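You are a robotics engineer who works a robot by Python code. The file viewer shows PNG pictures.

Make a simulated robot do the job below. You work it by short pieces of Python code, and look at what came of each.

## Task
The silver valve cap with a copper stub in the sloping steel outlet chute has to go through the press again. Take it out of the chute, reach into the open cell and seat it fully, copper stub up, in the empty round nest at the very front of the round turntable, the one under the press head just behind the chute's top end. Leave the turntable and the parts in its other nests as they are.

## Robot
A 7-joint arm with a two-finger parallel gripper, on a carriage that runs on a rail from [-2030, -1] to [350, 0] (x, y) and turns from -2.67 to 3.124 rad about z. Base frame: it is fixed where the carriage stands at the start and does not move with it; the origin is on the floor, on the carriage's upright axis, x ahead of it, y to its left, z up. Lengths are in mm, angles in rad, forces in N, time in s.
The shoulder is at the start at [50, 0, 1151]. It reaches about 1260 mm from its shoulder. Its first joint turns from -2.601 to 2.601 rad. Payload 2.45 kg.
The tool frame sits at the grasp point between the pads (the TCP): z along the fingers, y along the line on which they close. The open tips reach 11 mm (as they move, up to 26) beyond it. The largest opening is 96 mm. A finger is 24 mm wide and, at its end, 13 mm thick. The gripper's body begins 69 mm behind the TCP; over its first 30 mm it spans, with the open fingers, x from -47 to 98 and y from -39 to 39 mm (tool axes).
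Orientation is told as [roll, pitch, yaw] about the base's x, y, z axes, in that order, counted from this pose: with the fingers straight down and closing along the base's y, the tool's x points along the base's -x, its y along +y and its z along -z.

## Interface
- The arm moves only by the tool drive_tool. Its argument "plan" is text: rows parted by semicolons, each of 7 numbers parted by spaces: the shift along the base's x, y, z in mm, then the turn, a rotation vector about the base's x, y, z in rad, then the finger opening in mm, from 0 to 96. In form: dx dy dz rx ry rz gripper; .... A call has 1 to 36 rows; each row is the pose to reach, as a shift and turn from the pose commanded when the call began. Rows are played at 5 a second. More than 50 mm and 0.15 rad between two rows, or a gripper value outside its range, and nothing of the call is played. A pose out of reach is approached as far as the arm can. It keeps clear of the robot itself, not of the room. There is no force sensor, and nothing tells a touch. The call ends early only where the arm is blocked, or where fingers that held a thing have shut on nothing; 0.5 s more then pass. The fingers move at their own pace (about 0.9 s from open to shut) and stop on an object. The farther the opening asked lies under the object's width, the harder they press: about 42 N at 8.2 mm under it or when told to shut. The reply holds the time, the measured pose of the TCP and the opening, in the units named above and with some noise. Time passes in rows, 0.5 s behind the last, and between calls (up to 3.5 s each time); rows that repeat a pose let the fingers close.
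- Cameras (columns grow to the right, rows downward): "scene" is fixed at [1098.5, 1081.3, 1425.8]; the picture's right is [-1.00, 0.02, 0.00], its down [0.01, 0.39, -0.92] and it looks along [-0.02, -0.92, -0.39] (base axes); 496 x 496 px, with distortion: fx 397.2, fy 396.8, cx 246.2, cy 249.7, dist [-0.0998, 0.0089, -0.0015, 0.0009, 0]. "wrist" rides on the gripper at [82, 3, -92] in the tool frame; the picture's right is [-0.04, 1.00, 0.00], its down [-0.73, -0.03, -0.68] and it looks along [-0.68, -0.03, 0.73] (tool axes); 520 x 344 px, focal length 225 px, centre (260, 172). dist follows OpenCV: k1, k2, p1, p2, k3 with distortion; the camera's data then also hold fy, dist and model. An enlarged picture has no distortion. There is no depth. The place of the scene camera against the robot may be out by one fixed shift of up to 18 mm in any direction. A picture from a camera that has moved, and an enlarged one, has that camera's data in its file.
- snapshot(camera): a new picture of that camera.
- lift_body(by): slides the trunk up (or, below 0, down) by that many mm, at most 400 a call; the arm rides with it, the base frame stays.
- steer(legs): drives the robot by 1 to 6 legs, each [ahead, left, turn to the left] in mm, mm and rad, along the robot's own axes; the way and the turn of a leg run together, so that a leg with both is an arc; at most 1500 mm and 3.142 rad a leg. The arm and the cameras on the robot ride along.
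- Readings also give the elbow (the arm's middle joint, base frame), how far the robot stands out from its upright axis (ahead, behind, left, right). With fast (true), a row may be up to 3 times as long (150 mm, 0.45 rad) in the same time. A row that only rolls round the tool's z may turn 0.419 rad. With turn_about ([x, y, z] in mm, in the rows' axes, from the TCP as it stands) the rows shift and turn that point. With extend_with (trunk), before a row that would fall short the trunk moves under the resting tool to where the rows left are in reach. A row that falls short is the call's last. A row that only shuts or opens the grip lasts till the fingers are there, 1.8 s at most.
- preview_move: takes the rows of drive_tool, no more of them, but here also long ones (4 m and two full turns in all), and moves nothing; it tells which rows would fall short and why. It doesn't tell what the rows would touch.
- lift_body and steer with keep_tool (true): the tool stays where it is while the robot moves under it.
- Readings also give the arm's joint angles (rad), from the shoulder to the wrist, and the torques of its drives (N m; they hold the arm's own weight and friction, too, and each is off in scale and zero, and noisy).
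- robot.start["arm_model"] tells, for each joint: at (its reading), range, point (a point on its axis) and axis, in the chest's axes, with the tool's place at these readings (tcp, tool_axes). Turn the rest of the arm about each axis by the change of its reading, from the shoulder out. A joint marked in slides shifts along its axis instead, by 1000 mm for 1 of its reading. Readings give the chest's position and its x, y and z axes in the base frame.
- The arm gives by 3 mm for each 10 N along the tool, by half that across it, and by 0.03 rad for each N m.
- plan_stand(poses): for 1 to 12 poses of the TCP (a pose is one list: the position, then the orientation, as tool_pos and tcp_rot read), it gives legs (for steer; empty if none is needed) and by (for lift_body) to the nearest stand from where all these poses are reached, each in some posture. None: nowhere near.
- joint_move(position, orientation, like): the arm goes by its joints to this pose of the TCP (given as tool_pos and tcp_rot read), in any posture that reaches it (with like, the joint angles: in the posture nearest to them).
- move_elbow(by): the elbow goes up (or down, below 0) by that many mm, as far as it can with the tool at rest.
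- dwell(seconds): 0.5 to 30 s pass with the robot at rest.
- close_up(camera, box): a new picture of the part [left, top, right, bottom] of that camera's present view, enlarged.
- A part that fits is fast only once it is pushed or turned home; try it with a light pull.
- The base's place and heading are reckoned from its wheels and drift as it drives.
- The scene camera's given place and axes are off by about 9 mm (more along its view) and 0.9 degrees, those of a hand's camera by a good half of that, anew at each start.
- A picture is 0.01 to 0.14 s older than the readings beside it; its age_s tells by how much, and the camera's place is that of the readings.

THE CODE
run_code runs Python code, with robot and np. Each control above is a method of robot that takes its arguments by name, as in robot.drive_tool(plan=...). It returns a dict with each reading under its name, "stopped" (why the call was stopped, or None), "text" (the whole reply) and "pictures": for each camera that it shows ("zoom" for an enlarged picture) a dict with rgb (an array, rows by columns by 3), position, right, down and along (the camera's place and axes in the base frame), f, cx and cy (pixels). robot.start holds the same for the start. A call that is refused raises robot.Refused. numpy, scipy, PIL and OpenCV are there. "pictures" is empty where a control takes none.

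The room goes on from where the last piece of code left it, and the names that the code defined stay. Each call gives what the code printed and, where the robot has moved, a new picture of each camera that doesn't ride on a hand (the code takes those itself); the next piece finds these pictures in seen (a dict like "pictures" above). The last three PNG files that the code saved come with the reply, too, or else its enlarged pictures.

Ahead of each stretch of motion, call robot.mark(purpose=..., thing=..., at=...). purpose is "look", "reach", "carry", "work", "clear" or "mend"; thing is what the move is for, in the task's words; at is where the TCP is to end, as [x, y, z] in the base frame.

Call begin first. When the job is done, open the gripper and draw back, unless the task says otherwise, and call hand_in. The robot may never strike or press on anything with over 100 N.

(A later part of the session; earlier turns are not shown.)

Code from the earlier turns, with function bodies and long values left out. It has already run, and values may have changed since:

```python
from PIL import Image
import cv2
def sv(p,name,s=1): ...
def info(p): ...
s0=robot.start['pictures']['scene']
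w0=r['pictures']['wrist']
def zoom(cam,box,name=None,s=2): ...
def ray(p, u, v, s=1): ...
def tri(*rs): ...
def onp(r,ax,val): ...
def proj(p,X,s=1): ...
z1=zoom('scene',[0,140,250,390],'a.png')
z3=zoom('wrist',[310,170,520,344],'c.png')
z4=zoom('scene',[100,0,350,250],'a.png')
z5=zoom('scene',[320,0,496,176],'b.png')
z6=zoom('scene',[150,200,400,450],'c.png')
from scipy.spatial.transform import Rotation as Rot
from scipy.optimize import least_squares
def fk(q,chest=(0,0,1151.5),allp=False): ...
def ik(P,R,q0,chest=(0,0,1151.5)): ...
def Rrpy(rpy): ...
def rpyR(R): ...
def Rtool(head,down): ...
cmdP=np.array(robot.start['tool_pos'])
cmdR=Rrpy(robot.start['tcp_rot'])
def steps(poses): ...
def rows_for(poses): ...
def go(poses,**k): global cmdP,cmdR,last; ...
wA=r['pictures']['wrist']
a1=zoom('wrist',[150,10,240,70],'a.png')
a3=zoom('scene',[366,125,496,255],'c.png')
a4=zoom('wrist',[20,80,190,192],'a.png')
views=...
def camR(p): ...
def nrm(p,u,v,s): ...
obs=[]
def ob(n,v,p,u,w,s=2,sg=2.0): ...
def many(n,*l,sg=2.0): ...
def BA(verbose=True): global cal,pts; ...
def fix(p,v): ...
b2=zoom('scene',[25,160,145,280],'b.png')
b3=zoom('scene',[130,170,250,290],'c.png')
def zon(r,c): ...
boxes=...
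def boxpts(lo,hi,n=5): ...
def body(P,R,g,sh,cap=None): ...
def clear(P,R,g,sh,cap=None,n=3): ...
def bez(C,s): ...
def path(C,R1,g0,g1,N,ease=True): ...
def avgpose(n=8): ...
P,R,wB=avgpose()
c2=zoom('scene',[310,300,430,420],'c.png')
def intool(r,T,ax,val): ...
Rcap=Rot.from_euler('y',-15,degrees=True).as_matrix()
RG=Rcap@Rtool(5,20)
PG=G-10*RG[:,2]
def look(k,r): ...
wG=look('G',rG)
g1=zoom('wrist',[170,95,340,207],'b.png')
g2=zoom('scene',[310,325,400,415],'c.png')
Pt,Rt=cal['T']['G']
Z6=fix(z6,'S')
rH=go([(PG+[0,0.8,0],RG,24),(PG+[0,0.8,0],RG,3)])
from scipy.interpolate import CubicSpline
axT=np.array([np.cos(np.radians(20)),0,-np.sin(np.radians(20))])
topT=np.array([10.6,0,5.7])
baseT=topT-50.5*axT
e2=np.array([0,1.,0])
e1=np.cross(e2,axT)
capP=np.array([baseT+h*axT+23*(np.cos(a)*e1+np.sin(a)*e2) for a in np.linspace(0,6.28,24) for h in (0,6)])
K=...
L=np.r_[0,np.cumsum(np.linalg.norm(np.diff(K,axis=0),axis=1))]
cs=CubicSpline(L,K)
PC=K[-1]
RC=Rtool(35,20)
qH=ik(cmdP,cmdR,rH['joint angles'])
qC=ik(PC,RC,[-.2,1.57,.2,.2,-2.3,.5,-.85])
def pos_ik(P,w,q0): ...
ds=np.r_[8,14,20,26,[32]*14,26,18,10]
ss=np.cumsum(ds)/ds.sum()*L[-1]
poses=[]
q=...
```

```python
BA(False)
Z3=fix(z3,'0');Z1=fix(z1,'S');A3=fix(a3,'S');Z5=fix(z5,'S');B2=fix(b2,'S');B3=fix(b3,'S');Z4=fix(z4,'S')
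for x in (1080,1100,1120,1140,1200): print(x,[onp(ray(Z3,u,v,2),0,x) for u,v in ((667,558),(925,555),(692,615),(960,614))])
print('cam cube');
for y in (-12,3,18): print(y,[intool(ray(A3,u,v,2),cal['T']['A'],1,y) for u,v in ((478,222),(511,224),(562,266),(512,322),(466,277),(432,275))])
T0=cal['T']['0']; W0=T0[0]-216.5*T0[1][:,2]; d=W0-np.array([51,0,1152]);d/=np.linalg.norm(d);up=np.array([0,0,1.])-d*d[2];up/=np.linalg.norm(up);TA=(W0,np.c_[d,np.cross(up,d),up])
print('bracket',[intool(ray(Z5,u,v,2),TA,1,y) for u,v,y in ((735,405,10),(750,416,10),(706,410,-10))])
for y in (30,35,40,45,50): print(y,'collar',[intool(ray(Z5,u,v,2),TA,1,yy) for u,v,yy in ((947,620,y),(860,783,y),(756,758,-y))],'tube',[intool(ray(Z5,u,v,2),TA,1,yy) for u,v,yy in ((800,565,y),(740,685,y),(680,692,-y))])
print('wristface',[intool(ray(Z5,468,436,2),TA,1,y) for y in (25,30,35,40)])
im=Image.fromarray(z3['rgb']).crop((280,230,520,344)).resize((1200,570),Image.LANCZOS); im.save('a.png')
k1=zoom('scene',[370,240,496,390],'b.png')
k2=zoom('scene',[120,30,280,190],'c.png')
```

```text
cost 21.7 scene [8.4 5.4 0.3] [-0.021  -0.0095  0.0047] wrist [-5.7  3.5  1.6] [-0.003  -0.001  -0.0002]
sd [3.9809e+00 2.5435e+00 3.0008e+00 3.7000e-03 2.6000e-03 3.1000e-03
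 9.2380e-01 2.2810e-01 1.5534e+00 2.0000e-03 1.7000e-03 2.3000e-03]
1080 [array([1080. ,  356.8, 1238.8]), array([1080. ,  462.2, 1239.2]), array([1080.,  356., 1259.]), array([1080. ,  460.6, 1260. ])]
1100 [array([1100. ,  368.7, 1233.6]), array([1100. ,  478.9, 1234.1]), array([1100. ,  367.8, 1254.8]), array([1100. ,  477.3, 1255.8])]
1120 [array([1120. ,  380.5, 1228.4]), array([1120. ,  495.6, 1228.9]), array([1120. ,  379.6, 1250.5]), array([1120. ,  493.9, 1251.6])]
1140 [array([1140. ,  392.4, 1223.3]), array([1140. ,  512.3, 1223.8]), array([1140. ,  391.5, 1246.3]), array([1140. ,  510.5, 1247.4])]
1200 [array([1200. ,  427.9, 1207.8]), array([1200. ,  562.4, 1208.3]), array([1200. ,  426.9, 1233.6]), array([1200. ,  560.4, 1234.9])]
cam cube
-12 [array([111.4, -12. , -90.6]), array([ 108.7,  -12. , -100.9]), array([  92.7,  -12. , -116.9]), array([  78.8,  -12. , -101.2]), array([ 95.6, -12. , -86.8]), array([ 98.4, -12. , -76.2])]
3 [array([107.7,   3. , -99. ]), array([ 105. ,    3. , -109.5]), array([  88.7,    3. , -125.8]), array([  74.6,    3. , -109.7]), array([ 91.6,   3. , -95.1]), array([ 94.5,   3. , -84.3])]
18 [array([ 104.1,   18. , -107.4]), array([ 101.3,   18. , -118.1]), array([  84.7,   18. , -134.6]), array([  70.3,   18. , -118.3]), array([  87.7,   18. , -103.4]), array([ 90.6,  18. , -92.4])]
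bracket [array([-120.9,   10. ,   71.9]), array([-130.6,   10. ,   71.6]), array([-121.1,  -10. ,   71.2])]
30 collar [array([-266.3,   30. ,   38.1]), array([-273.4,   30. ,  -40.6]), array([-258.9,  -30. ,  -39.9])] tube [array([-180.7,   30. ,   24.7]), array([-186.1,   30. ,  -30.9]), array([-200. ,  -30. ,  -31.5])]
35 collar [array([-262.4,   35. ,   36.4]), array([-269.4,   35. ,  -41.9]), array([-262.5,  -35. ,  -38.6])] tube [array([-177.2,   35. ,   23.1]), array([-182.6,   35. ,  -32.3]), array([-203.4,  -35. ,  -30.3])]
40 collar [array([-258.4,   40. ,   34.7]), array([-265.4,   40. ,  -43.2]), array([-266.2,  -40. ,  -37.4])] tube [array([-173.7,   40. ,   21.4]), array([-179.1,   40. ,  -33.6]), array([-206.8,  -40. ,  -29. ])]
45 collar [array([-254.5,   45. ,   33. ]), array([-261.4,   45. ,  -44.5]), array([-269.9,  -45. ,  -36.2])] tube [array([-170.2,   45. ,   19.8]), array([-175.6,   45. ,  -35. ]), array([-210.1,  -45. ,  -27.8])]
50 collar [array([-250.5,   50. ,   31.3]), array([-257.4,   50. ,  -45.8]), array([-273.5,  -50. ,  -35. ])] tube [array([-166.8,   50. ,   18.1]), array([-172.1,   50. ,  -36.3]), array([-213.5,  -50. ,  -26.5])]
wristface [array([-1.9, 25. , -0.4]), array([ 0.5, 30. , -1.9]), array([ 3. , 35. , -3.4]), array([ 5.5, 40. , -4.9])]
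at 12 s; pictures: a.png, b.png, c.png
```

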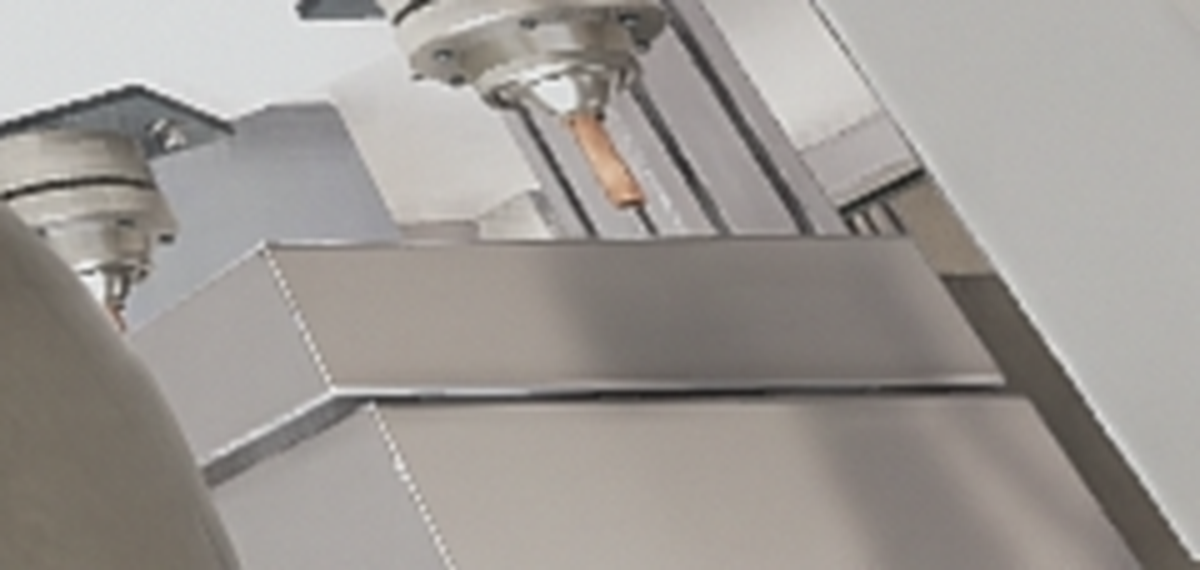

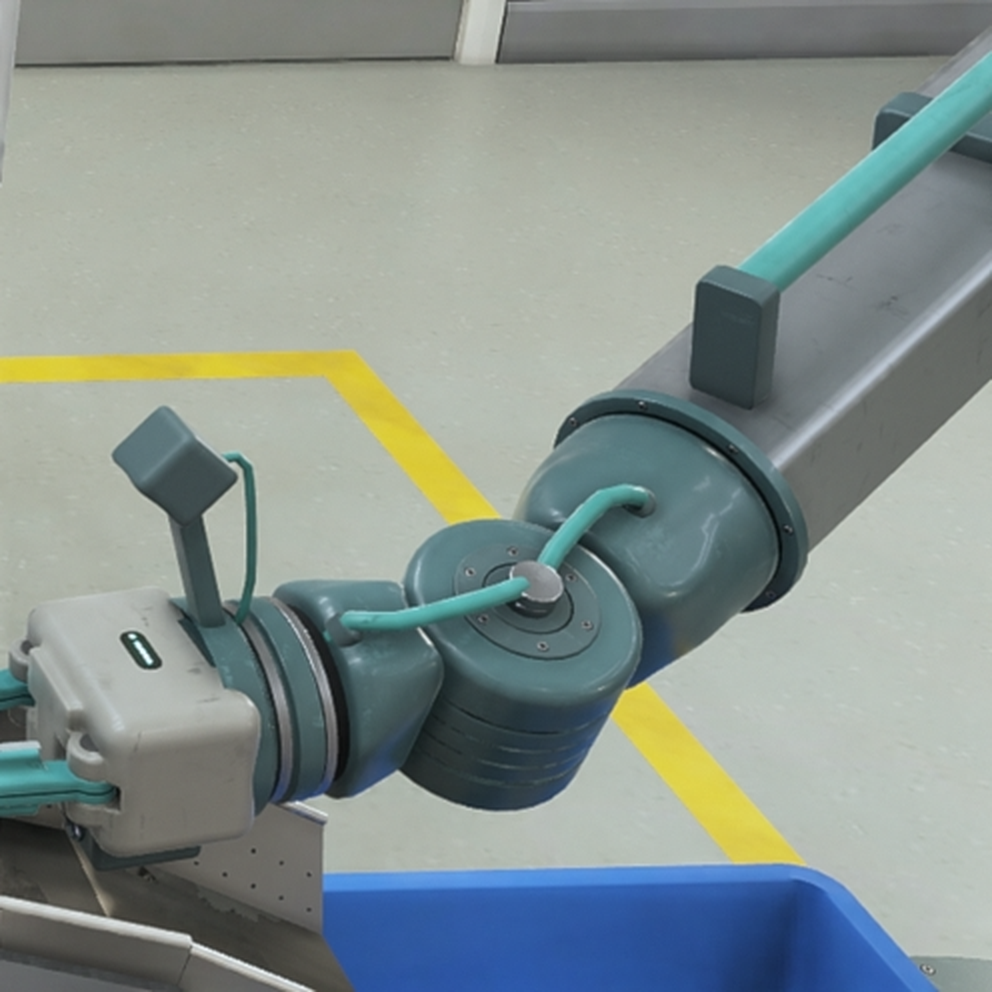

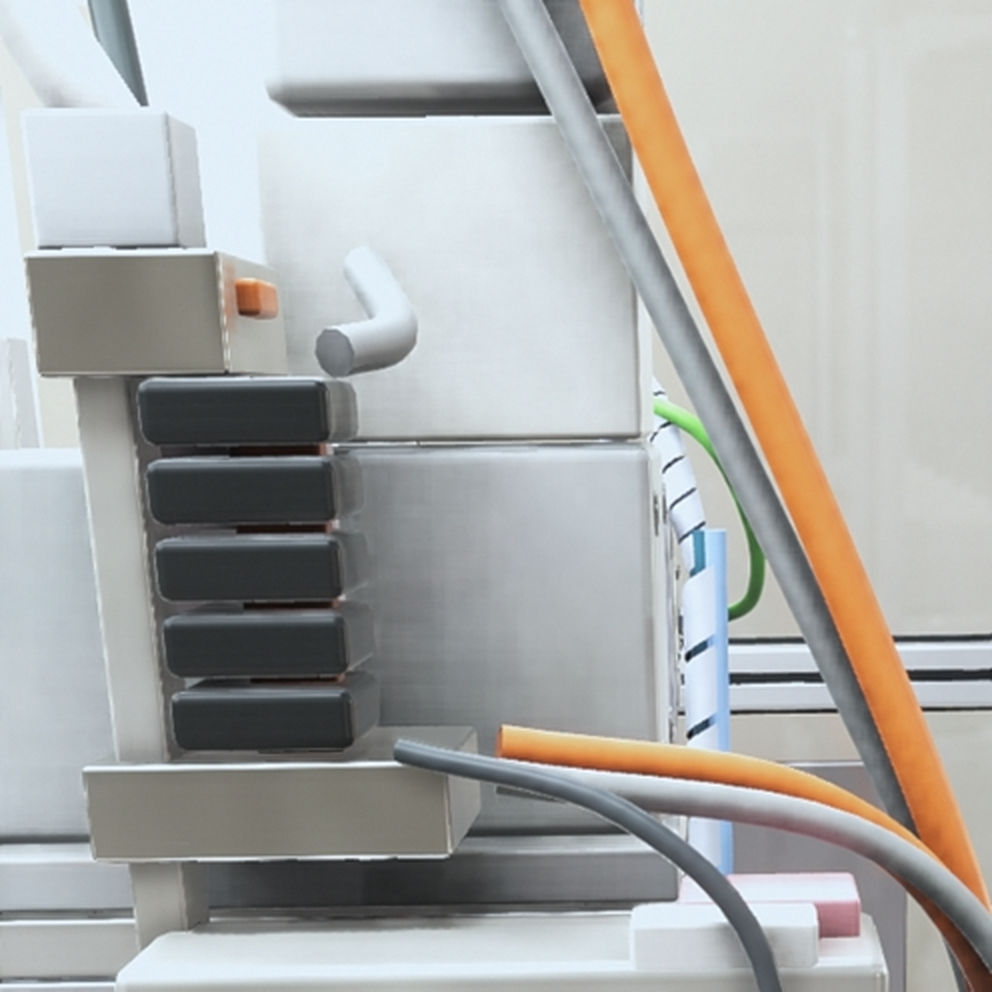

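```python
K2=fix(k2,'S');WA=fix(wA,'A');W0p=fix(w0,'0');S0=fix(s0,'S')
print('graybox',tri(ray(K2,908,762,2),ray(WA,995,118,2)),[onp(ray(K2,908,762,2),1,y) for y in (300,150,0,-250)])
print([proj(W0p,onp(ray(K2,908,762,2),1,y),2).round() for y in (300,150,0,-100,-250)])
print('ram',[onp(ray(B2,497,655,2),1,y) for y in (447,478)],'plate',onp(ray(B2,180,606,2),1,506))
boxes['beam']=([1125,120,1215],[1230,390,1400]); boxes['plate']=([1128,385,1222],[1420,510,1400]); boxes['ram']=([1353,433,1190],[1393,492,1230])
def body(P,R,g,sh,cap=None):
    parts={};h=g/2
    f=np.r_[boxpts([-12,h,-25],[13,h+13,26]),boxpts([-13,h,-70],[14,max(h+22,33),-12])]
    parts['fing']=(np.r_[f,f*[1,-1,1]],0)
    parts['body']=(boxpts([-30,-39,-125],[30,39,-69]),0); parts['lowbox']=(boxpts([-47,-18,-116],[-28,18,-75]),0)
    cc=boxpts([-15,-17,-15],[15,17,15])@Rot.from_euler('y',-43,degrees=True).as_matrix().T+[94,3,-98]
    parts['cam']=(cc,0)
    parts['neck']=(np.c_[np.zeros((5,2)),np.linspace(-130,-190,5)],38); parts['wrist']=(np.array([[0,0,-216.5]]),50)
    out={k:(P+v@R.T,r) for k,(v,r) in parts.items()}
    W=P-216.5*R[:,2]; d=W-sh; L=np.linalg.norm(d); d/=L; up=np.array([0,0,1.])-d*d[2]; up/=np.linalg.norm(up); sd=np.cross(up,d)
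    B=np.c_[-d,sd,up]
    def seg(a,b,w,lo,hi): return W+np.stack(np.meshgrid(np.arange(a,b,10),[-w,0,w],[lo,0,hi]),-1).reshape(-1,3)@B.T
    out['arm']=(np.r_[seg(30,110,43,-43,43),seg(110,L,12,0,74),seg(110,L,45,-45,45)],0)
    return out
RN=Rtool(38,20); PN=pts['nest']+[0,0,8]-RN@baseT; print(PN,clear(PN,RN,12,[380,0,1151],capP,8))
im=cv2.resize(w0['rgb'],None,fx=2,fy=2,interpolation=cv2.INTER_CUBIC); im2=cv2.resize(s0['rgb'],None,fx=2,fy=2,interpolation=cv2.INTER_CUBIC)
for k,(X,r) in body(PN,RN,12,np.array([380,0,1151.]),capP).items():
    for x in X[X[:,0]>850]:
        col=(255,0,0) if x[2]>1195 else (0,0,255)
        cv2.circle(im,tuple(int(a) for a in proj(W0p,x,2)),1,col,-1); cv2.circle(im2,tuple(int(a) for a in proj(S0,x,2)),1,col,-1)
Image.fromarray(im).save('a.png');Image.fromarray(im2).save('b.png')
```

```text
graybox (array([1001.4,  -46.1, 1199.6]), [74.0, 74.0]) [array([1051.4,  300. , 1317.7]), array([1040.8,  150. , 1297.1]), array([1030.3,    0. , 1276.4]), array([1012.6, -250. , 1241.9])]
[array([848., 746.]), array([618., 706.]), array([403., 669.]), array([268., 646.]), array([ 78., 613.])]
ram [array([1380.2,  447. , 1193.7]), array([1366.9,  478. , 1204.9])] plate [1415.5  506.  1226.5]
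[1359.11676692  473.03325869 1066.87721637] [('cam-plate', 13), ('cam-ram', 15), ('arm-beam', 21), ('wrist-beam', 24), ('arm-post', 37), ('arm-plate', 38), ('wrist-plate', 39), ('fing-nest', 40)]
at 12 s; pictures: a.png, b.png
```

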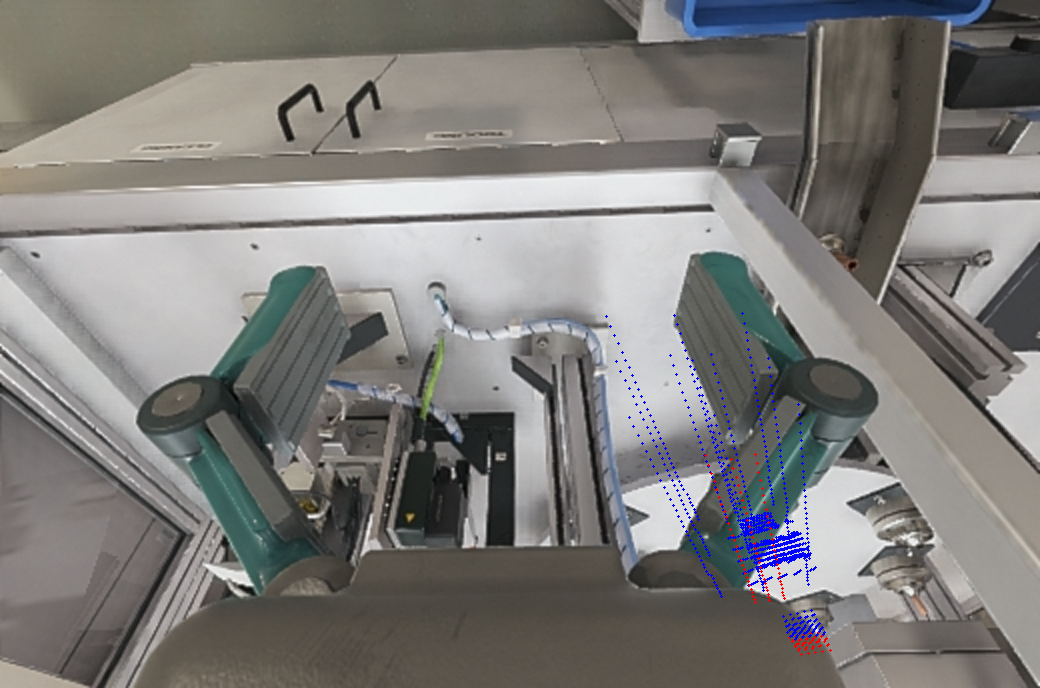

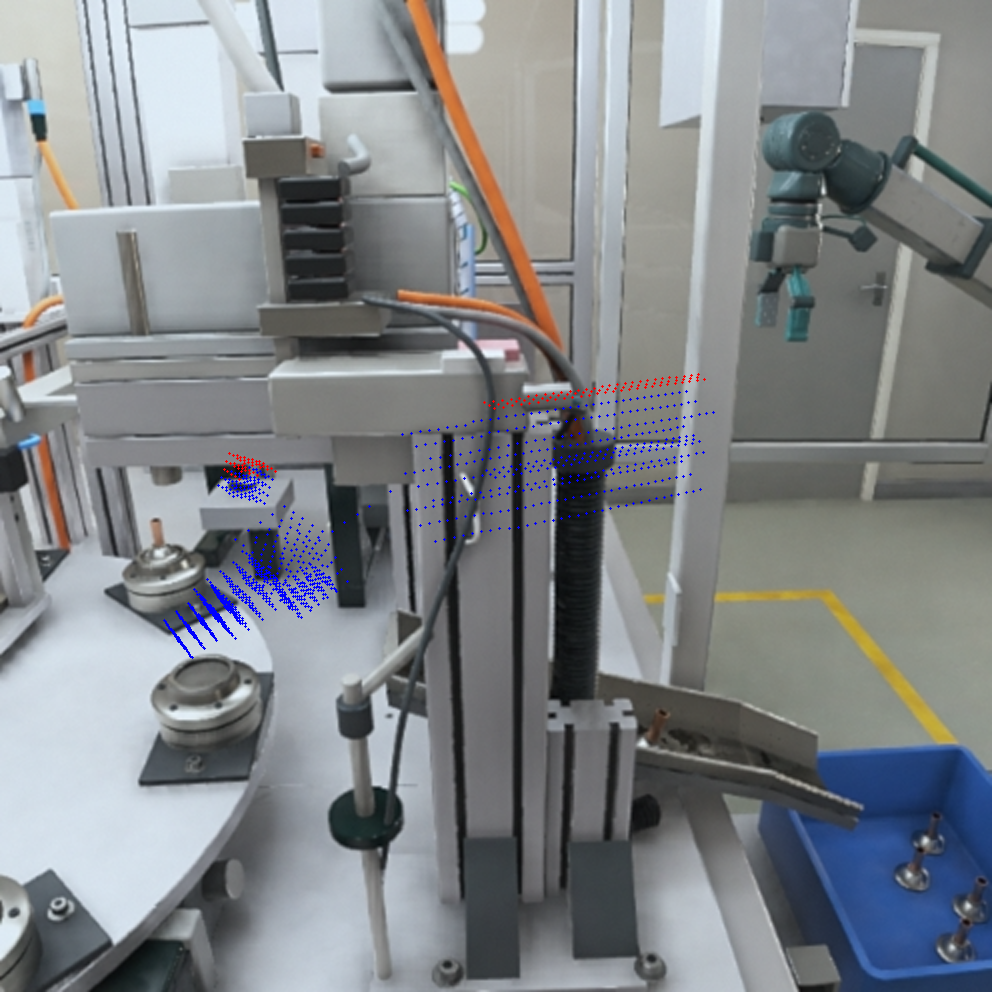

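```python
_body=body
def body(P,R,g,sh,cap=None):
    o=_body(P,R,g,sh)
    if cap is not None: o['cap']=(P+cap@R.T,0)
    return o
K=np.array([cmdP,(919,448.5,947),(895,449,963),(850,442,984),(797,403,1014),(776,335,1042),(794,263,1060),(855,230,1070),(940,250,1072),(1020,295,1072)],float)
L=np.r_[0,np.cumsum(np.linalg.norm(np.diff(K,axis=0),axis=1))]; cs=CubicSpline(L,K)
PC=K[-1];RC=Rtool(35,20)
qC=ik(PC,RC,[-.2,1.57,.2,.2,-2.3,.5,-.85])
ds=np.r_[8,14,20,26,[32]*14,26,18,10]; ss=np.cumsum(ds)/ds.sum()*L[-1]
poses=[];q=qH
for s in ss:
    t=np.clip((s-40)/(L[-1]-40-40),0,1); t=3*t*t-2*t**3
    q=pos_ik(cs(s),qH[4:]+(qC[4:]-qH[4:])*t,q); R=Rot.from_matrix(fk(q)[1]).as_matrix()
    poses.append((cs(s),R,3)); print(cs(s).round(),clear(cs(s),R,12,[50,0,1151],capP))
print(robot.preview_move(plan=rows_for(poses))['text'])
print(ik(PC,RC,qC,chest=(330,0,1151.5)).round(3),clear(PC,RC,12,[380,0,1151],capP))
```

```text
[923. 448. 939.] [('cap-fl', 4), ('body-wL', 14), ('fing-wL', 15)]
[916. 449. 950.] [('cap-fl', 16), ('fing-wL', 18), ('body-wL', 18)]
[899. 449. 961.] [('fing-tab', 13), ('cap-wL', 21), ('fing-wL', 27)]
[875. 448. 972.] [('cap-wL', 23), ('fing-tab', 26), ('fing-wL', 39)]
[847. 441. 985.] [('fing-tab', 29), ('cap-tab', 37), ('cap-wL', 39)]
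[821. 427. 999.] [('cap-tab', 40), ('fing-tab', 44), ('cap-wR', 49)]
[ 800.  406. 1012.] [('cap-post', 44), ('fing-post', 47), ('cap-tab', 53)]
[ 785.  381. 1025.] [('cap-post', 37), ('fing-post', 42), ('cap-tab', 68)]
[ 778.  352. 1037.] [('cap-post', 36), ('fing-post', 45), ('cap-tab', 76)]
[ 776.  320. 1046.] [('cap-post', 38), ('fing-post', 46), ('cap-tab', 80)]
[ 781.  288. 1054.] [('cap-post', 36), ('fing-post', 49), ('cap-tab', 86)]
[ 796.  261. 1061.] [('cap-post', 38), ('fing-post', 46), ('cap-tab', 91)]
[ 821.  241. 1066.] [('fing-post', 43), ('cap-post', 43), ('cap-tab', 92)]
[ 852.  230. 1070.] [('fing-post', 49), ('cap-post', 50), ('cap-tab', 90)]
[ 884.  230. 1072.] [('fing-post', 49), ('cap-post', 51), ('body-post', 84)]
[ 915.  239. 1072.] [('fing-post', 46), ('cap-post', 47), ('body-post', 67)]
[ 945.  253. 1072.] [('fing-post', 40), ('cap-post', 52), ('body-post', 54)]
[ 974.  269. 1071.] [('body-post', 39), ('fing-post', 42), ('cam-post', 61)]
[ 997.  283. 1071.] [('body-post', 39), ('fing-post', 45), ('neck-post', 58)]
[1012.  291. 1072.] [('body-post', 41), ('fing-post', 48), ('neck-post', 51)]
[1020.  295. 1072.] [('body-post', 42), ('neck-post', 49), ('fing-post', 52)]
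every row is in reach
[-0.361  1.56   0.023  0.023 -2.53   0.418 -0.657] [('body-post', 42), ('neck-post', 49), ('fing-post', 52)]
at 12 s; pictures: scene
```

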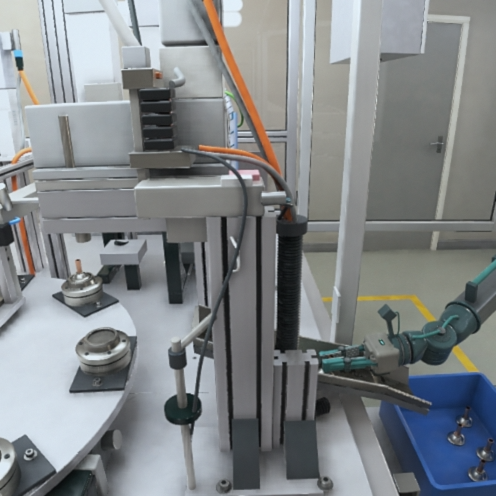

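```python
robot.mark(purpose='carry',thing='silver valve cap to the empty front nest',at=[1359,473,1053])
rC=go(poses)
wC=look('C',rC); sv(wC,'a.png',2)
d1=zoom('wrist',[170,105,340,217],'b.png')
d2=zoom('scene',[270,170,420,320],'c.png')
```

```text
t: 16.8
tool_pos: [1021.5, 295.4, 1072.9]
tcp_rot: [-0.003, 1.221, -2.536]
width: 12.0
joint angles: [-0.218, 1.566, 0.182, 0.182, -2.33, 0.513, -0.881]
joint torques: [-1.46, 38.27, -1.94, -1.08, 0.32, -1.17, -0.19]
elbow: [756.1, 156.6, 1147.3]
joints allow a turn about the tool's z of: [3.84, -2.094]
trunk travel left (down, up): [-656.0, 54.0]
robot x, y, heading: [-1.4, -0.2, -0.002]
stands out: [1055.0, 2240.0, 330.0, 218.0]
chest position: [1.2, 0.5, 1152.1]
chest axes: [[1.0, 0.0, -0.0002], [0.0, 1.0, -0.0001], [0.0002, 0.0001, 1.0]]
stopped None err [1.5 0.4 0.9] [ 0.     0.001 -0.002]
at 17 s; pictures: scene, a.png, b.png, c.png
```

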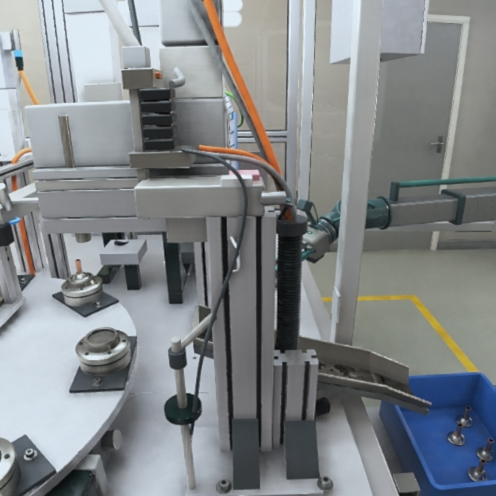

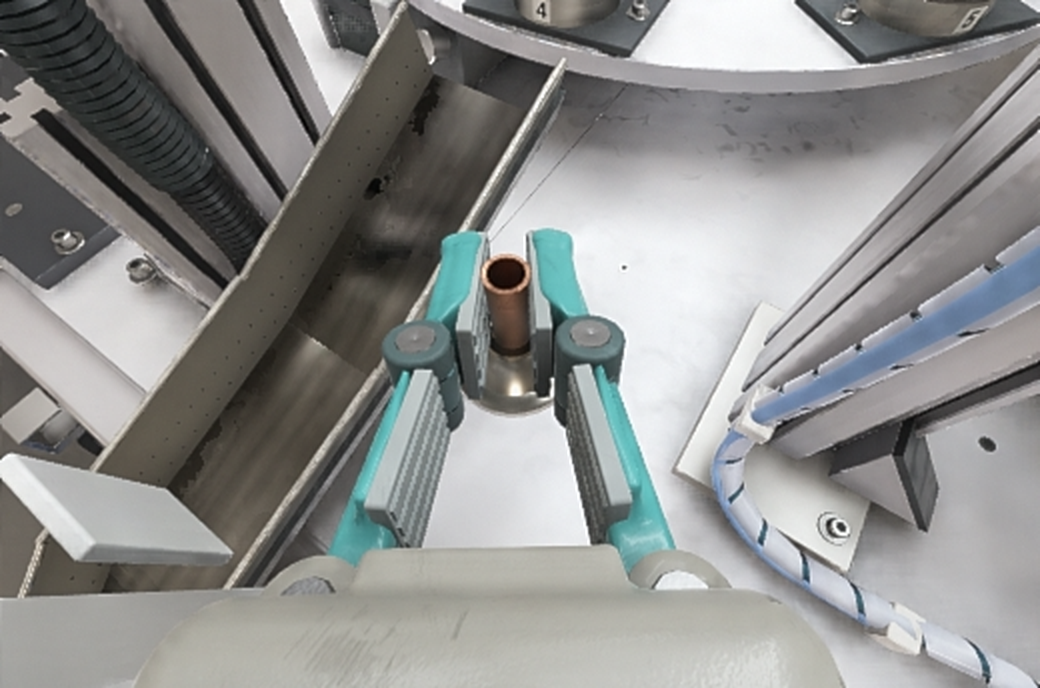

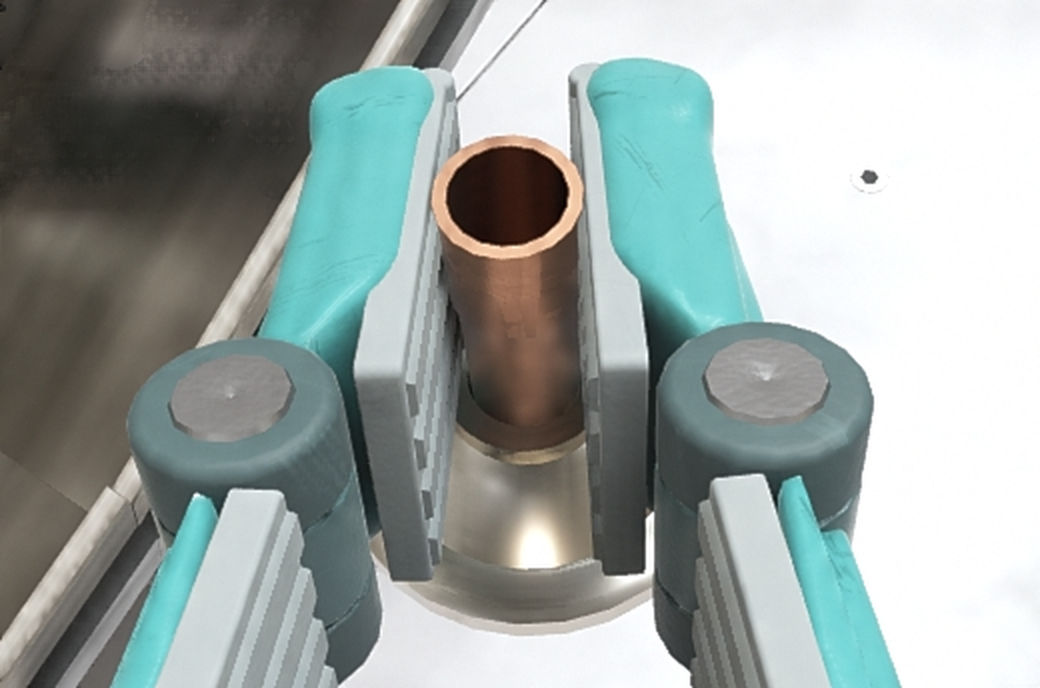

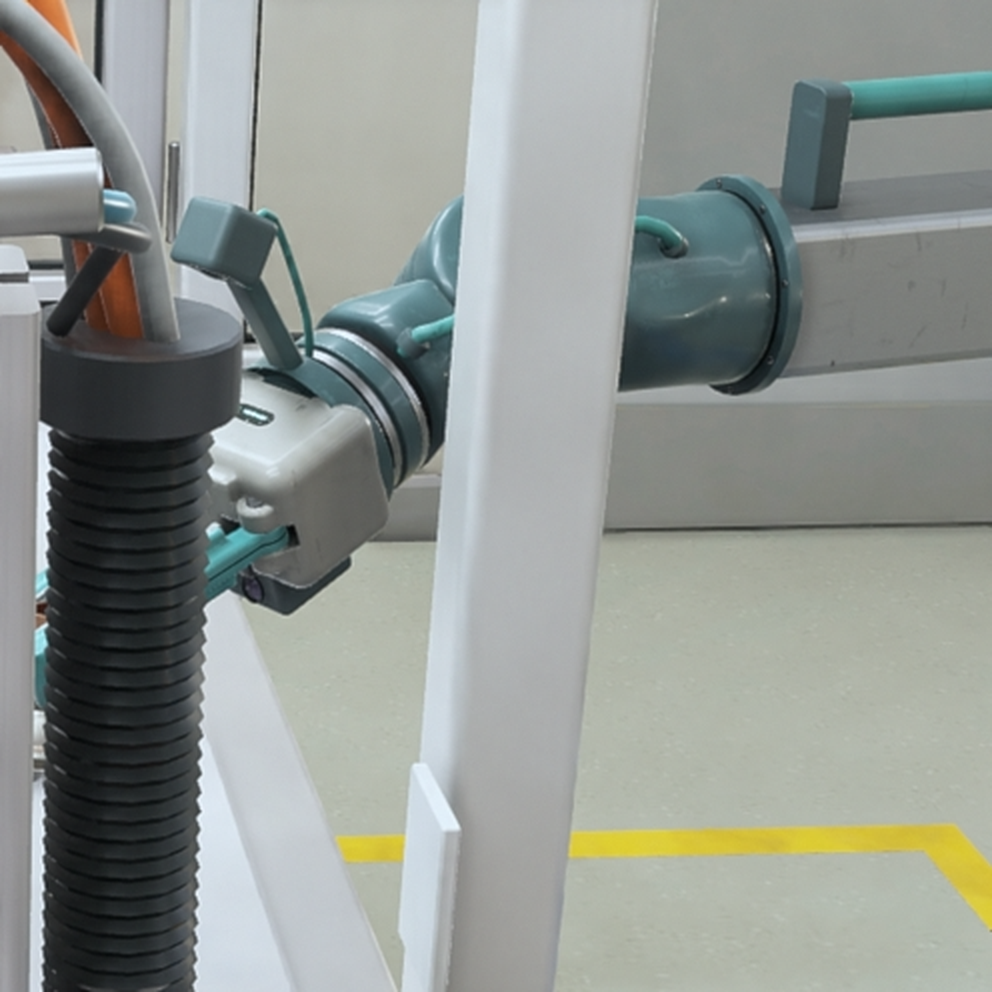

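```python
d3=zoom('wrist',[250,0,350,66],'a.png'); d4=zoom('wrist',[390,0,520,86],'b.png')
for cx in (240,280,320):
  for h in (38,40,42):
    RN=Rtool(h,20); PN=pts['nest']+[0,0,8]-RN@baseT
    print(cx,h,ik(PN,RN,qC,chest=(cx,0,1151.5)).round(2),[c for c in clear(PN,RN,12,[cx+50,0,1151],capP,14) if 'post' in c[0] or 'colR' in c[0]])
S0=fix(s0,'S');W0p=fix(w0,'0')
print('bin corner',tri(ray(S0,775,752,2),ray(W0p,690,32,2)))
for z in (780,800): print([onp(ray(S0,u,v,2),2,z) for u,v in ((775,752),(958,746))])
for z in (650,680): print('cart',[onp(ray(W0p,u,v,2),2,z) for u,v in ((641,41),(642,0))],onp(ray(S0,740,813,2),2,z))
```

```text
240 38 [-0.37  1.56  0.26  0.26 -2.45  0.45 -0.75] [('arm-post', 27), ('arm-colR', 49)]
240 40 [-0.36  1.56  0.26  0.26 -2.39  0.47 -0.82] [('arm-post', 31), ('arm-colR', 43)]
240 42 [-0.35  1.56  0.26  0.26 -2.33  0.5  -0.88] [('arm-post', 36), ('arm-colR', 37)]
280 38 [-0.38  1.56  0.24  0.24 -2.47  0.44 -0.72] [('arm-post', 31), ('arm-colR', 47)]
280 40 [-0.37  1.56  0.24  0.24 -2.41  0.46 -0.79] [('arm-post', 36), ('arm-colR', 41)]
280 42 [-0.37  1.56  0.24  0.24 -2.35  0.49 -0.86] [('arm-colR', 35), ('arm-post', 40)]
320 38 [-0.4   1.56  0.22  0.22 -2.5   0.43 -0.69] [('arm-post', 36), ('arm-colR', 44)]
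320 40 [-0.39  1.56  0.22  0.22 -2.43  0.45 -0.77] [('arm-colR', 38), ('arm-post', 41)]
320 42 [-0.38  1.56  0.22  0.22 -2.37  0.48 -0.84] [('arm-colR', 32), ('arm-post', 45)]
bin corner (array([740.1, 287.1, 750.6]), [3.9, 3.9])
[array([752.8, 323.5, 780. ]), array([517. , 330.8, 780. ])]
[array([763.8, 347.1, 800. ]), array([535.3, 354.2, 800. ])]
cart [array([767.5, 254.7, 650. ]), array([724.3, 249.7, 650. ])] [770.3 289.9 650. ]
cart [array([762.2, 248. , 680. ]), array([720.9, 243.3, 680. ])] [783.3 320.7 680. ]
at 17 s; pictures: a.png, b.png
```

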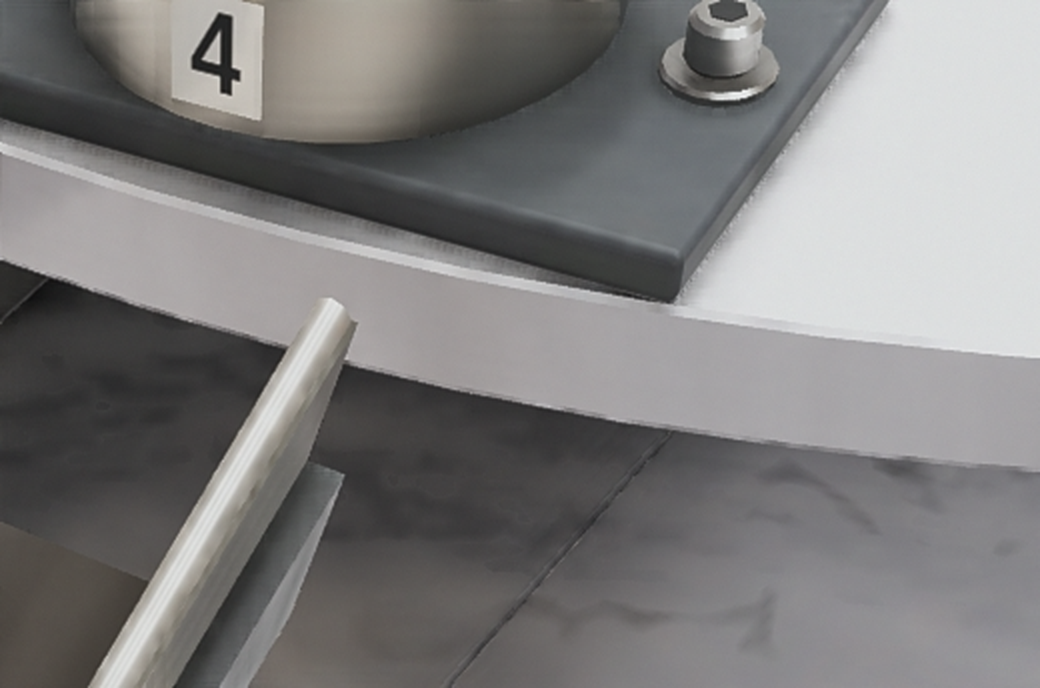

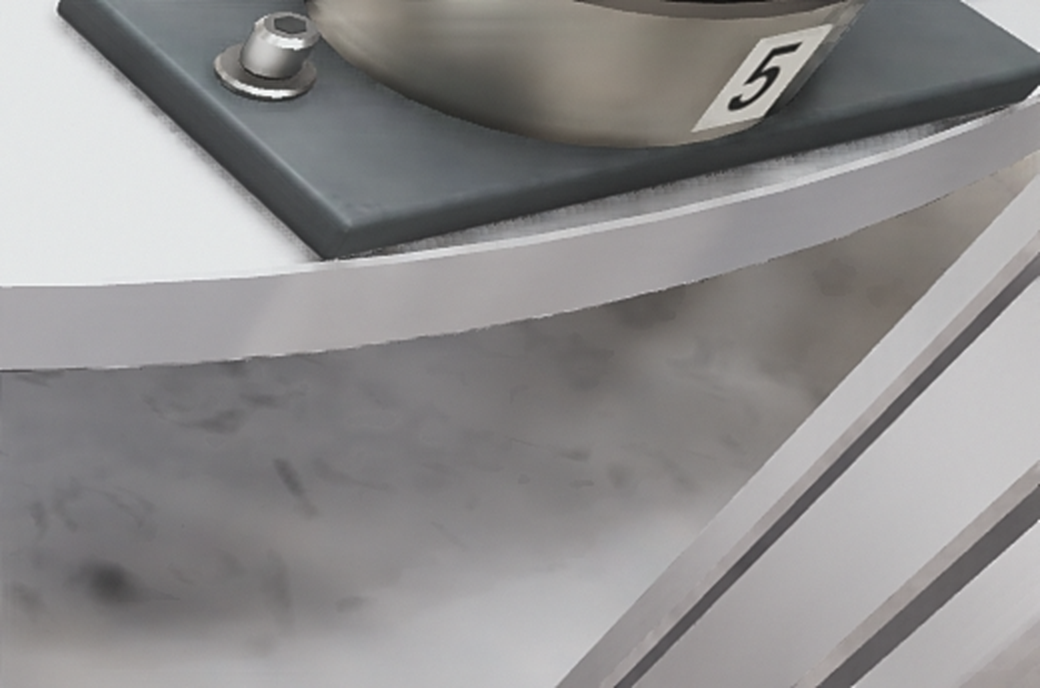

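```python
many('scr2',('C',d1,869,177)); many('nplate',('C',d3,682,256),sg=5); many('chutetopfar',('C',d3,336,303),sg=6); many('p2bolt',('C',d4,288,26)); many('p2b',('C',d4,349,229),sg=5)
many('nbolt',('C',d3,729,12),('A',a1,765,427)); many('hole',('C',wC,987,444)); many('colplate',('C',wC,674,469)); many('bolt3',('C',wC,61,236)); many('scr3',('C',wC,14,210))
many('four',('C',d3,224,67),('A',a1,488,530),sg=3)
BA(False)
robot.mark(purpose='carry',thing='silver valve cap to the empty front nest',at=[1359,473,1053])
rD=robot.steer(legs=[[250,0,0]],keep_tool=True); print(rD['text'],rD['stopped'])
wD=look('D',rD); sv(wD,'a.png',2)
e3=zoom('wrist',[250,0,350,66],'b.png'); e1_=zoom('wrist',[170,105,340,217],'c.png')
```

```text
cost 394.4 scene [ 7.8  6.6 -1.8] [-0.0242 -0.0102  0.0057] wrist [-5.4  3.4  1.9] [-0.0041 -0.0017  0.0002]
sd [3.5280e+00 2.4286e+00 3.0578e+00 3.7000e-03 2.5000e-03 2.9000e-03
 8.8870e-01 2.2620e-01 1.2959e+00 1.9000e-03 1.7000e-03 2.1000e-03]
t: 22.6
tool_pos: [1022.7, 292.2, 1071.9]
tcp_rot: [-0.003, 1.222, -2.536]
width: 12.0
joint angles: [-0.311, 1.562, 0.061, 0.061, -2.456, 0.447, -0.74]
joint torques: [-1.37, 28.27, -1.79, -0.9, 0.1, -1.32, -0.13]
elbow: [759.6, 148.8, 1143.9]
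trunk travel left (down, up): [-656.0, 54.0]
robot x, y, heading: [248.7, -0.8, 0.001]
stands out: [805.0, 2491.0, 330.0, 219.0]
chest position: [251.0, -1.2, 1150.7]
chest axes: [[1.0, -0.0015, -0.0001], [0.0015, 1.0, 0.0], [0.0001, 0.0, 1.0]] None
at 23 s; pictures: scene, a.png, b.png, c.png
```

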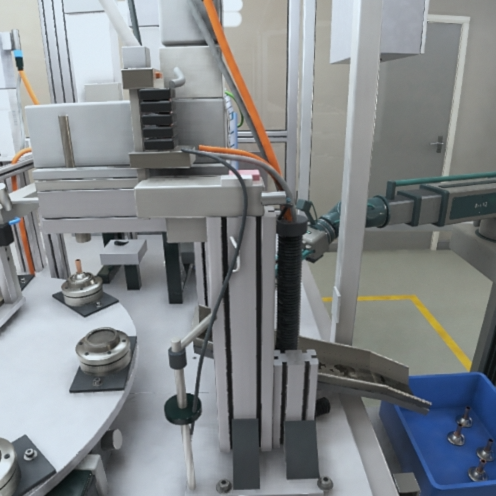

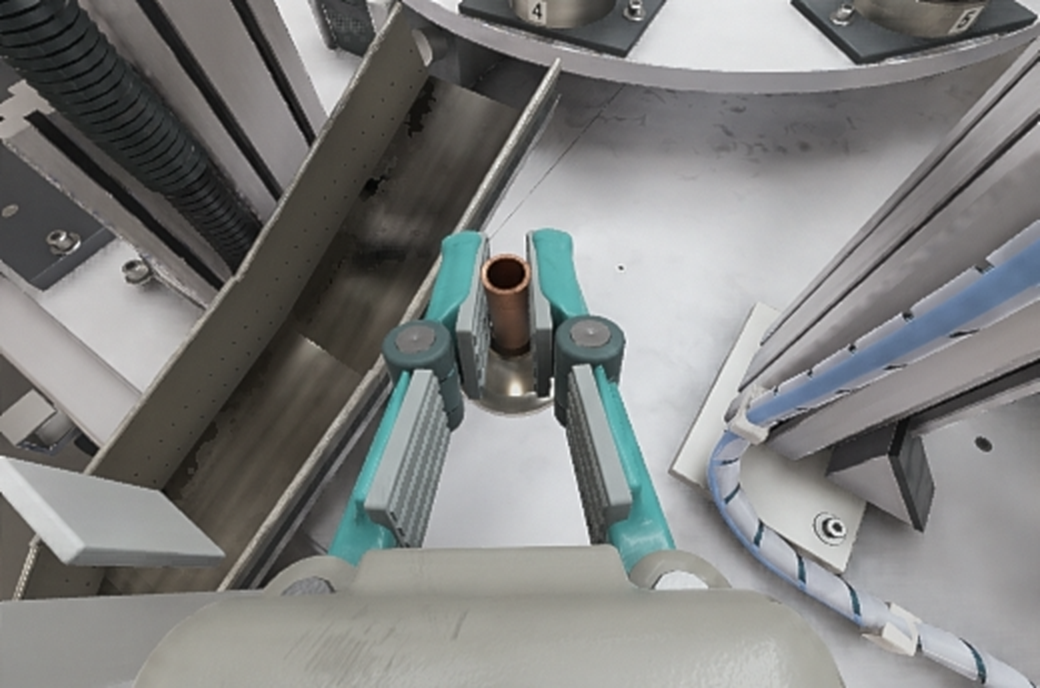

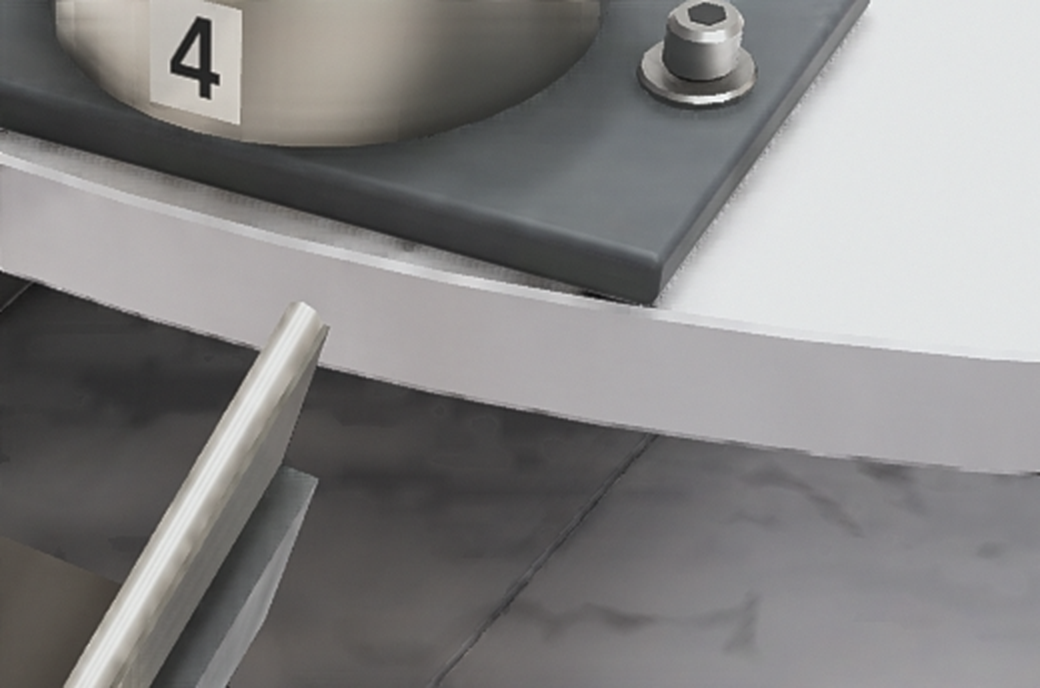

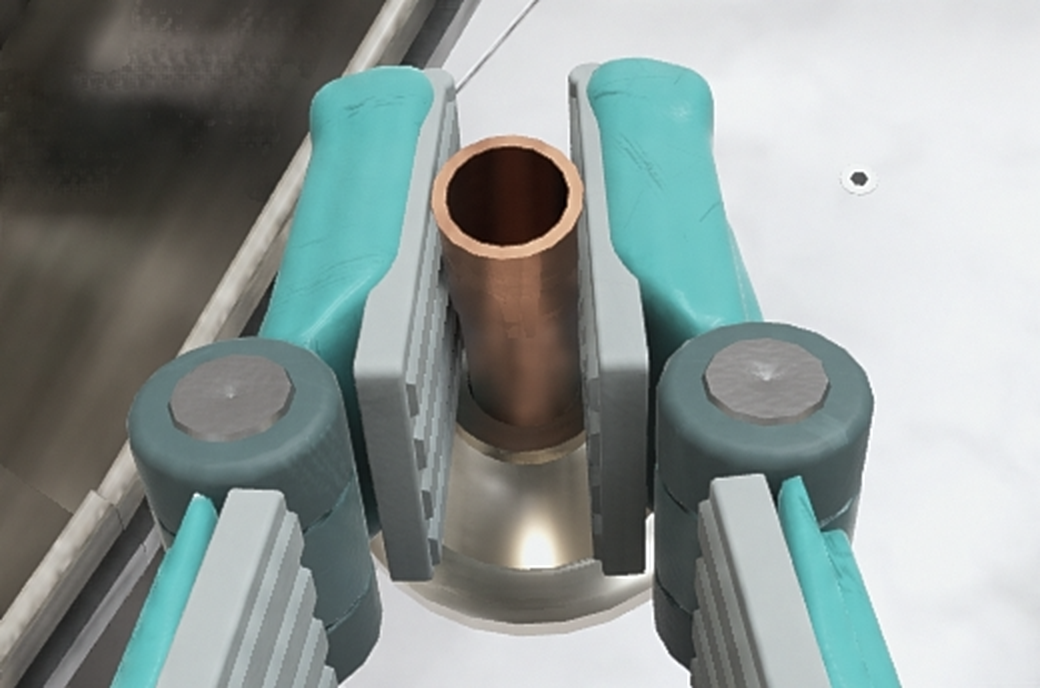

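```python
many('scr2',('D',e1_,859,178)); many('nplate',('D',e3,660,259),sg=5); many('nbolt',('D',e3,707,14)); many('four',('D',e3,203,71),sg=3); many('hole',('D',wD,983,444)); many('colplate',('D',wD,670,469))
BA()
```

```text
cost 396.1 scene [ 7.   6.7 -1.4] [-0.0241 -0.0105  0.0061] wrist [-5.3  3.4  1.6] [-0.0039 -0.0016 -0.0003]
sd [3.4348e+00 2.4060e+00 3.0403e+00 3.7000e-03 2.5000e-03 2.9000e-03
 8.8200e-01 2.2550e-01 1.2338e+00 1.9000e-03 1.7000e-03 2.0000e-03]
B2 [1288.3   42.5  939.6] [9.  2.2 5.5] [('0', 0.7), ('A', 0.5)] 
B3 [1285.1  -24.5  854.9] [9.4 3.2 7. ] [('0', 0.4), ('A', 0.4)] 
T:A:pinL [ 738.1  279.6 1202. ] [1.2 0.7 1.1] [('S', 0.9), ('A', 0.1)] [ 13.1 -48.4 -25.3]
T:A:pinR [ 746.4  183.3 1201.6] [1.2 0.7 1.1] [('S', 1.6), ('A', 0.2)] [ 12.9  48.3 -25.1]
T:B:pinL [828.4 471.7 978.4] [1.1 0.5 0.9] [('S', 0.4), ('B', 0.6)] [ 13.7 -34.8 -21. ]
T:B:pinR [834.3 402.6 978. ] [1.1 0.5 0.9] [('S', 0.5), ('B', 0.8)] [ 13.6  34.6 -21.2]
T:G:pinL [904.3 473.2 944.4] [1.1 0.5 0.9] [('S', 0.7), ('G', 0.4)] [ 14.  -28.6 -20.5]
T:G:pinR [909.2 416.1 945.5] [1.  0.4 0.9] [('S', 0.5), ('G', 0.3)] [ 13.9  28.8 -20.7]
bolt [981.4 672.  873.3] [1.4 1.  1.2] [('S', 0.3), ('0', 0.7), ('A', 2.3), ('B', 0.4), ('G', 1.7)] 
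bolt2 [956.  743.2 884.8] [3.7 6.5 4.4] [('B', 0.1), ('A', 0.0)] 
bolt3 [1072.6  718.   897.6] [21.1 20.3 10.7] [('B', 0.7), ('A', 12.9), ('G', 6.2), ('C', 65.8)] 
brk [826.7 354.3 842.1] [1.2 0.8 2. ] [('0', 1.3), ('A', 0.9), ('B', 0.5)] 
chutetopfar [1195.8  380.2 1025.5] [1.9 1.1 1.5] [('S', 1.0), ('A', 1.0), ('C', 1.0)] 
clip [1104.3  194.1  923.3] [11.9  1.7 10.5] [('0', 0.1), ('A', 0.1)] 
collar [940.1 448.5 910.2] [1.1 0.4 1. ] [('B', 0.3), ('S', 0.4), ('G', 0.1)] 
colplate [1081.2  213.8  861.3] [1.3 0.9 1.8] [('0', 0.7), ('A', 1.0), ('G', 0.2), ('C', 0.7), ('D', 0.6)] 
endfar [727.7 372.3 844.8] [1.9 2.4 2.3] [('S', 0.6), ('0', 1.2)] 
endnear [729.4 492.4 847.4] [1.8 2.  2.1] [('S', 0.1), ('0', 0.2)] 
four [1322.5  473.7  969.3] [4.5 2.7 2.7] [('C', 0.3), ('A', 0.4), ('D', 0.3)] 
hole [1221.9   36.8  847.8] [2.7 1.5 2.8] [('0', 0.5), ('A', 1.1), ('C', 0.6), ('D', 0.6)] 
kink2L [1008.3  496.3  952.5] [2.8 1.7 1.9] [('G', 0.3), ('A', 0.3)] 
kinkfar [829.2 383.1 903.4] [1.1 0.8 1.3] [('S', 0.2), ('0', 0.4), ('A', 0.3)] 
kinknear [829.9 500.1 904. ] [1.3 1.1 1.3] [('S', 0.3), ('0', 0.3)] 
n1 [1326.1  474.6 1004.3] [1.5 1.  1.2] [('S', 0.4), ('A', 0.4)] 
n2 [1343.   511.  1004.3] [1.5 1.  1.2] [('S', 0.4), ('A', 0.4)] 
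n3 [1348.3  441.9 1004.7] [1.5 1.1 1.2] [('S', 0.0), ('A', 0.0)] 
nbolt [1379.5  414.6  967.2] [6.6 2.5 3.3] [('C', 0.6), ('A', 0.7), ('D', 0.2)] 
nest [1366.1  478.6 1016.4] [1.6 1.3 1.3] [('S', 0.2), ('A', 0.3)] 
nplate [1326.8  394.5  960.9] [1.4 0.9 1.2] [('S', 1.2), ('A', 0.9), ('C', 0.9), ('D', 0.6)] 
p2a [1468.4  310.4  962.4] [2.5 2.2 2.1] [('S', 0.4), ('A', 0.5)] 
p2b [1407.8  237.9  960.8] [2.4 1.2 1.7] [('S', 0.1), ('A', 0.7), ('C', 0.3)] 
p2bolt [1448.6  266.2  970.2] [2.  1.1 1.3] [('S', 0.5), ('A', 1.9), ('C', 0.5)] 
post1 [858.1 313.5 848.9] [ 6.3  4.6 15.4] [('0', 0.0), ('A', 0.0)] 
post2 [856.4 349.2 852.9] [ 6.7  6.2 16.3] [('0', 0.3), ('A', 0.2)] 
post3 [892.5 313.1 852. ] [12.8  7.9 26.2] [('0', 1.0), ('A', 0.6)] 
prof1 [ 991.4  596.1 1038.2] [1.5 1.2 1.2] [('S', 0.0), ('0', 0.9), ('A', 0.7)] 
prof2 [ 990.   558.5 1038.8] [1.6 1.4 1.4] [('S', 0.2), ('0', 0.8), ('A', 0.5)] 
scr1 [935.6 322.8 848.6] [1.1 0.6 1.3] [('0', 0.3), ('0', 0.6), ('A', 1.0), ('G', 0.4)] 
scr2 [1220.3  323.2  849.8] [1.2 0.7 1.4] [('0', 0.5), ('A', 0.5), ('S', 0.4), ('C', 0.6), ('D', 0.4)] 
scr3 [968.4 667.7 959.3] [2.6 3.8 3.8] [('B', 19.8), ('A', 51.2), ('C', 3.0)] 
stubtop [931.9 448.3 940.6] [1.1 0.4 0.9] [('S', 0.7), ('0', 1.4), ('B', 0.6), ('G', 0.3)] 
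tab [911.9 400.8 986.8] [1.4 0.8 1. ] [('G', 0.7), ('B', 1.0), ('S', 0.9)]
at 23 s; pictures: none, as the robot has not moved
```

```python
obs[:]=[o for o in obs if not(o[0] in('bolt3','scr3') and o[1]=='C')]
BA(False); print(pts['nest'])
cmdP=views['D'][0].copy(); cmdR=RC.copy()
RN=Rtool(41,20); PN=pts['nest']+[0,0,8]-RN@baseT
PE=PN-68*np.array([np.cos(.8),np.sin(.8),0])+[0,0,2]
poses=path([(1150,305,1073),(1230,335,1072),PE],RN,3,3,13)
for P,R,g in poses: print(P.round(),clear(P,R,12,[301,-1,1151],capP,4))
print(robot.preview_move(plan=rows_for(poses))['text'])
```

```text
cost 27.9 scene [6.8 6.7 1. ] [-0.0214 -0.011   0.006 ] wrist [-5.6  3.5  1.1] [-0.0022 -0.0011 -0.0014]
sd [3.3807e+00 2.3885e+00 2.9316e+00 3.6000e-03 2.4000e-03 2.8000e-03
 8.7760e-01 2.2500e-01 1.2022e+00 1.9000e-03 1.6000e-03 2.1000e-03]
[1366.3864437   479.01663292 1016.9498957 ]
[1038.  294. 1072.] [('body-post', 54), ('neck-post', 56), ('fing-post', 69), ('fing-colR', 69)]
[1058.  297. 1072.] [('fing-colR', 60), ('body-colR', 60), ('body-post', 64), ('neck-post', 65)]
[1082.  300. 1072.] [('body-colR', 42), ('fing-colR', 48), ('cap-wR', 60), ('cam-colR', 61)]
[1109.  306. 1072.] [('body-colR', 30), ('fing-colR', 36), ('cam-beam', 43), ('neck-colR', 45)]
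[1138.  313. 1072.] [('cam-beam', 16), ('body-colR', 18), ('neck-colR', 22), ('fing-colR', 39)]
[1167.  323. 1072.] [('cam-beam', 0), ('neck-colR', 8), ('body-colR', 8), ('cap-wR', 27)]
[1196.  335. 1072.] [('neck-colR', -1), ('cam-beam', 1), ('wrist-colR', 4), ('cap-wR', 16)]
[1223.  350. 1072.] [('wrist-colR', -19), ('neck-colR', -4), ('cam-beam', 1), ('cap-wR', 18)]
[1248.  366. 1071.] [('wrist-colR', -18), ('cam-beam', 1), ('neck-colR', 9), ('arm-colR', 15)]
[1269.  383. 1071.] [('wrist-colR', -2), ('arm-colR', 0), ('cam-beam', 2), ('wrist-beam', 21)]
[1287.  399. 1070.] [('arm-colR', 3), ('cam-beam', 6), ('wrist-colR', 12), ('cam-plate', 13)]
[1302.  413. 1070.] [('cam-plate', 10), ('arm-colR', 10), ('cam-beam', 15), ('wrist-beam', 21)]
[1312.  424. 1069.] [('cam-plate', 10), ('arm-colR', 16), ('cap-nest', 20), ('cam-beam', 21)]
every row is in reach
at 23 s; pictures: scene
```

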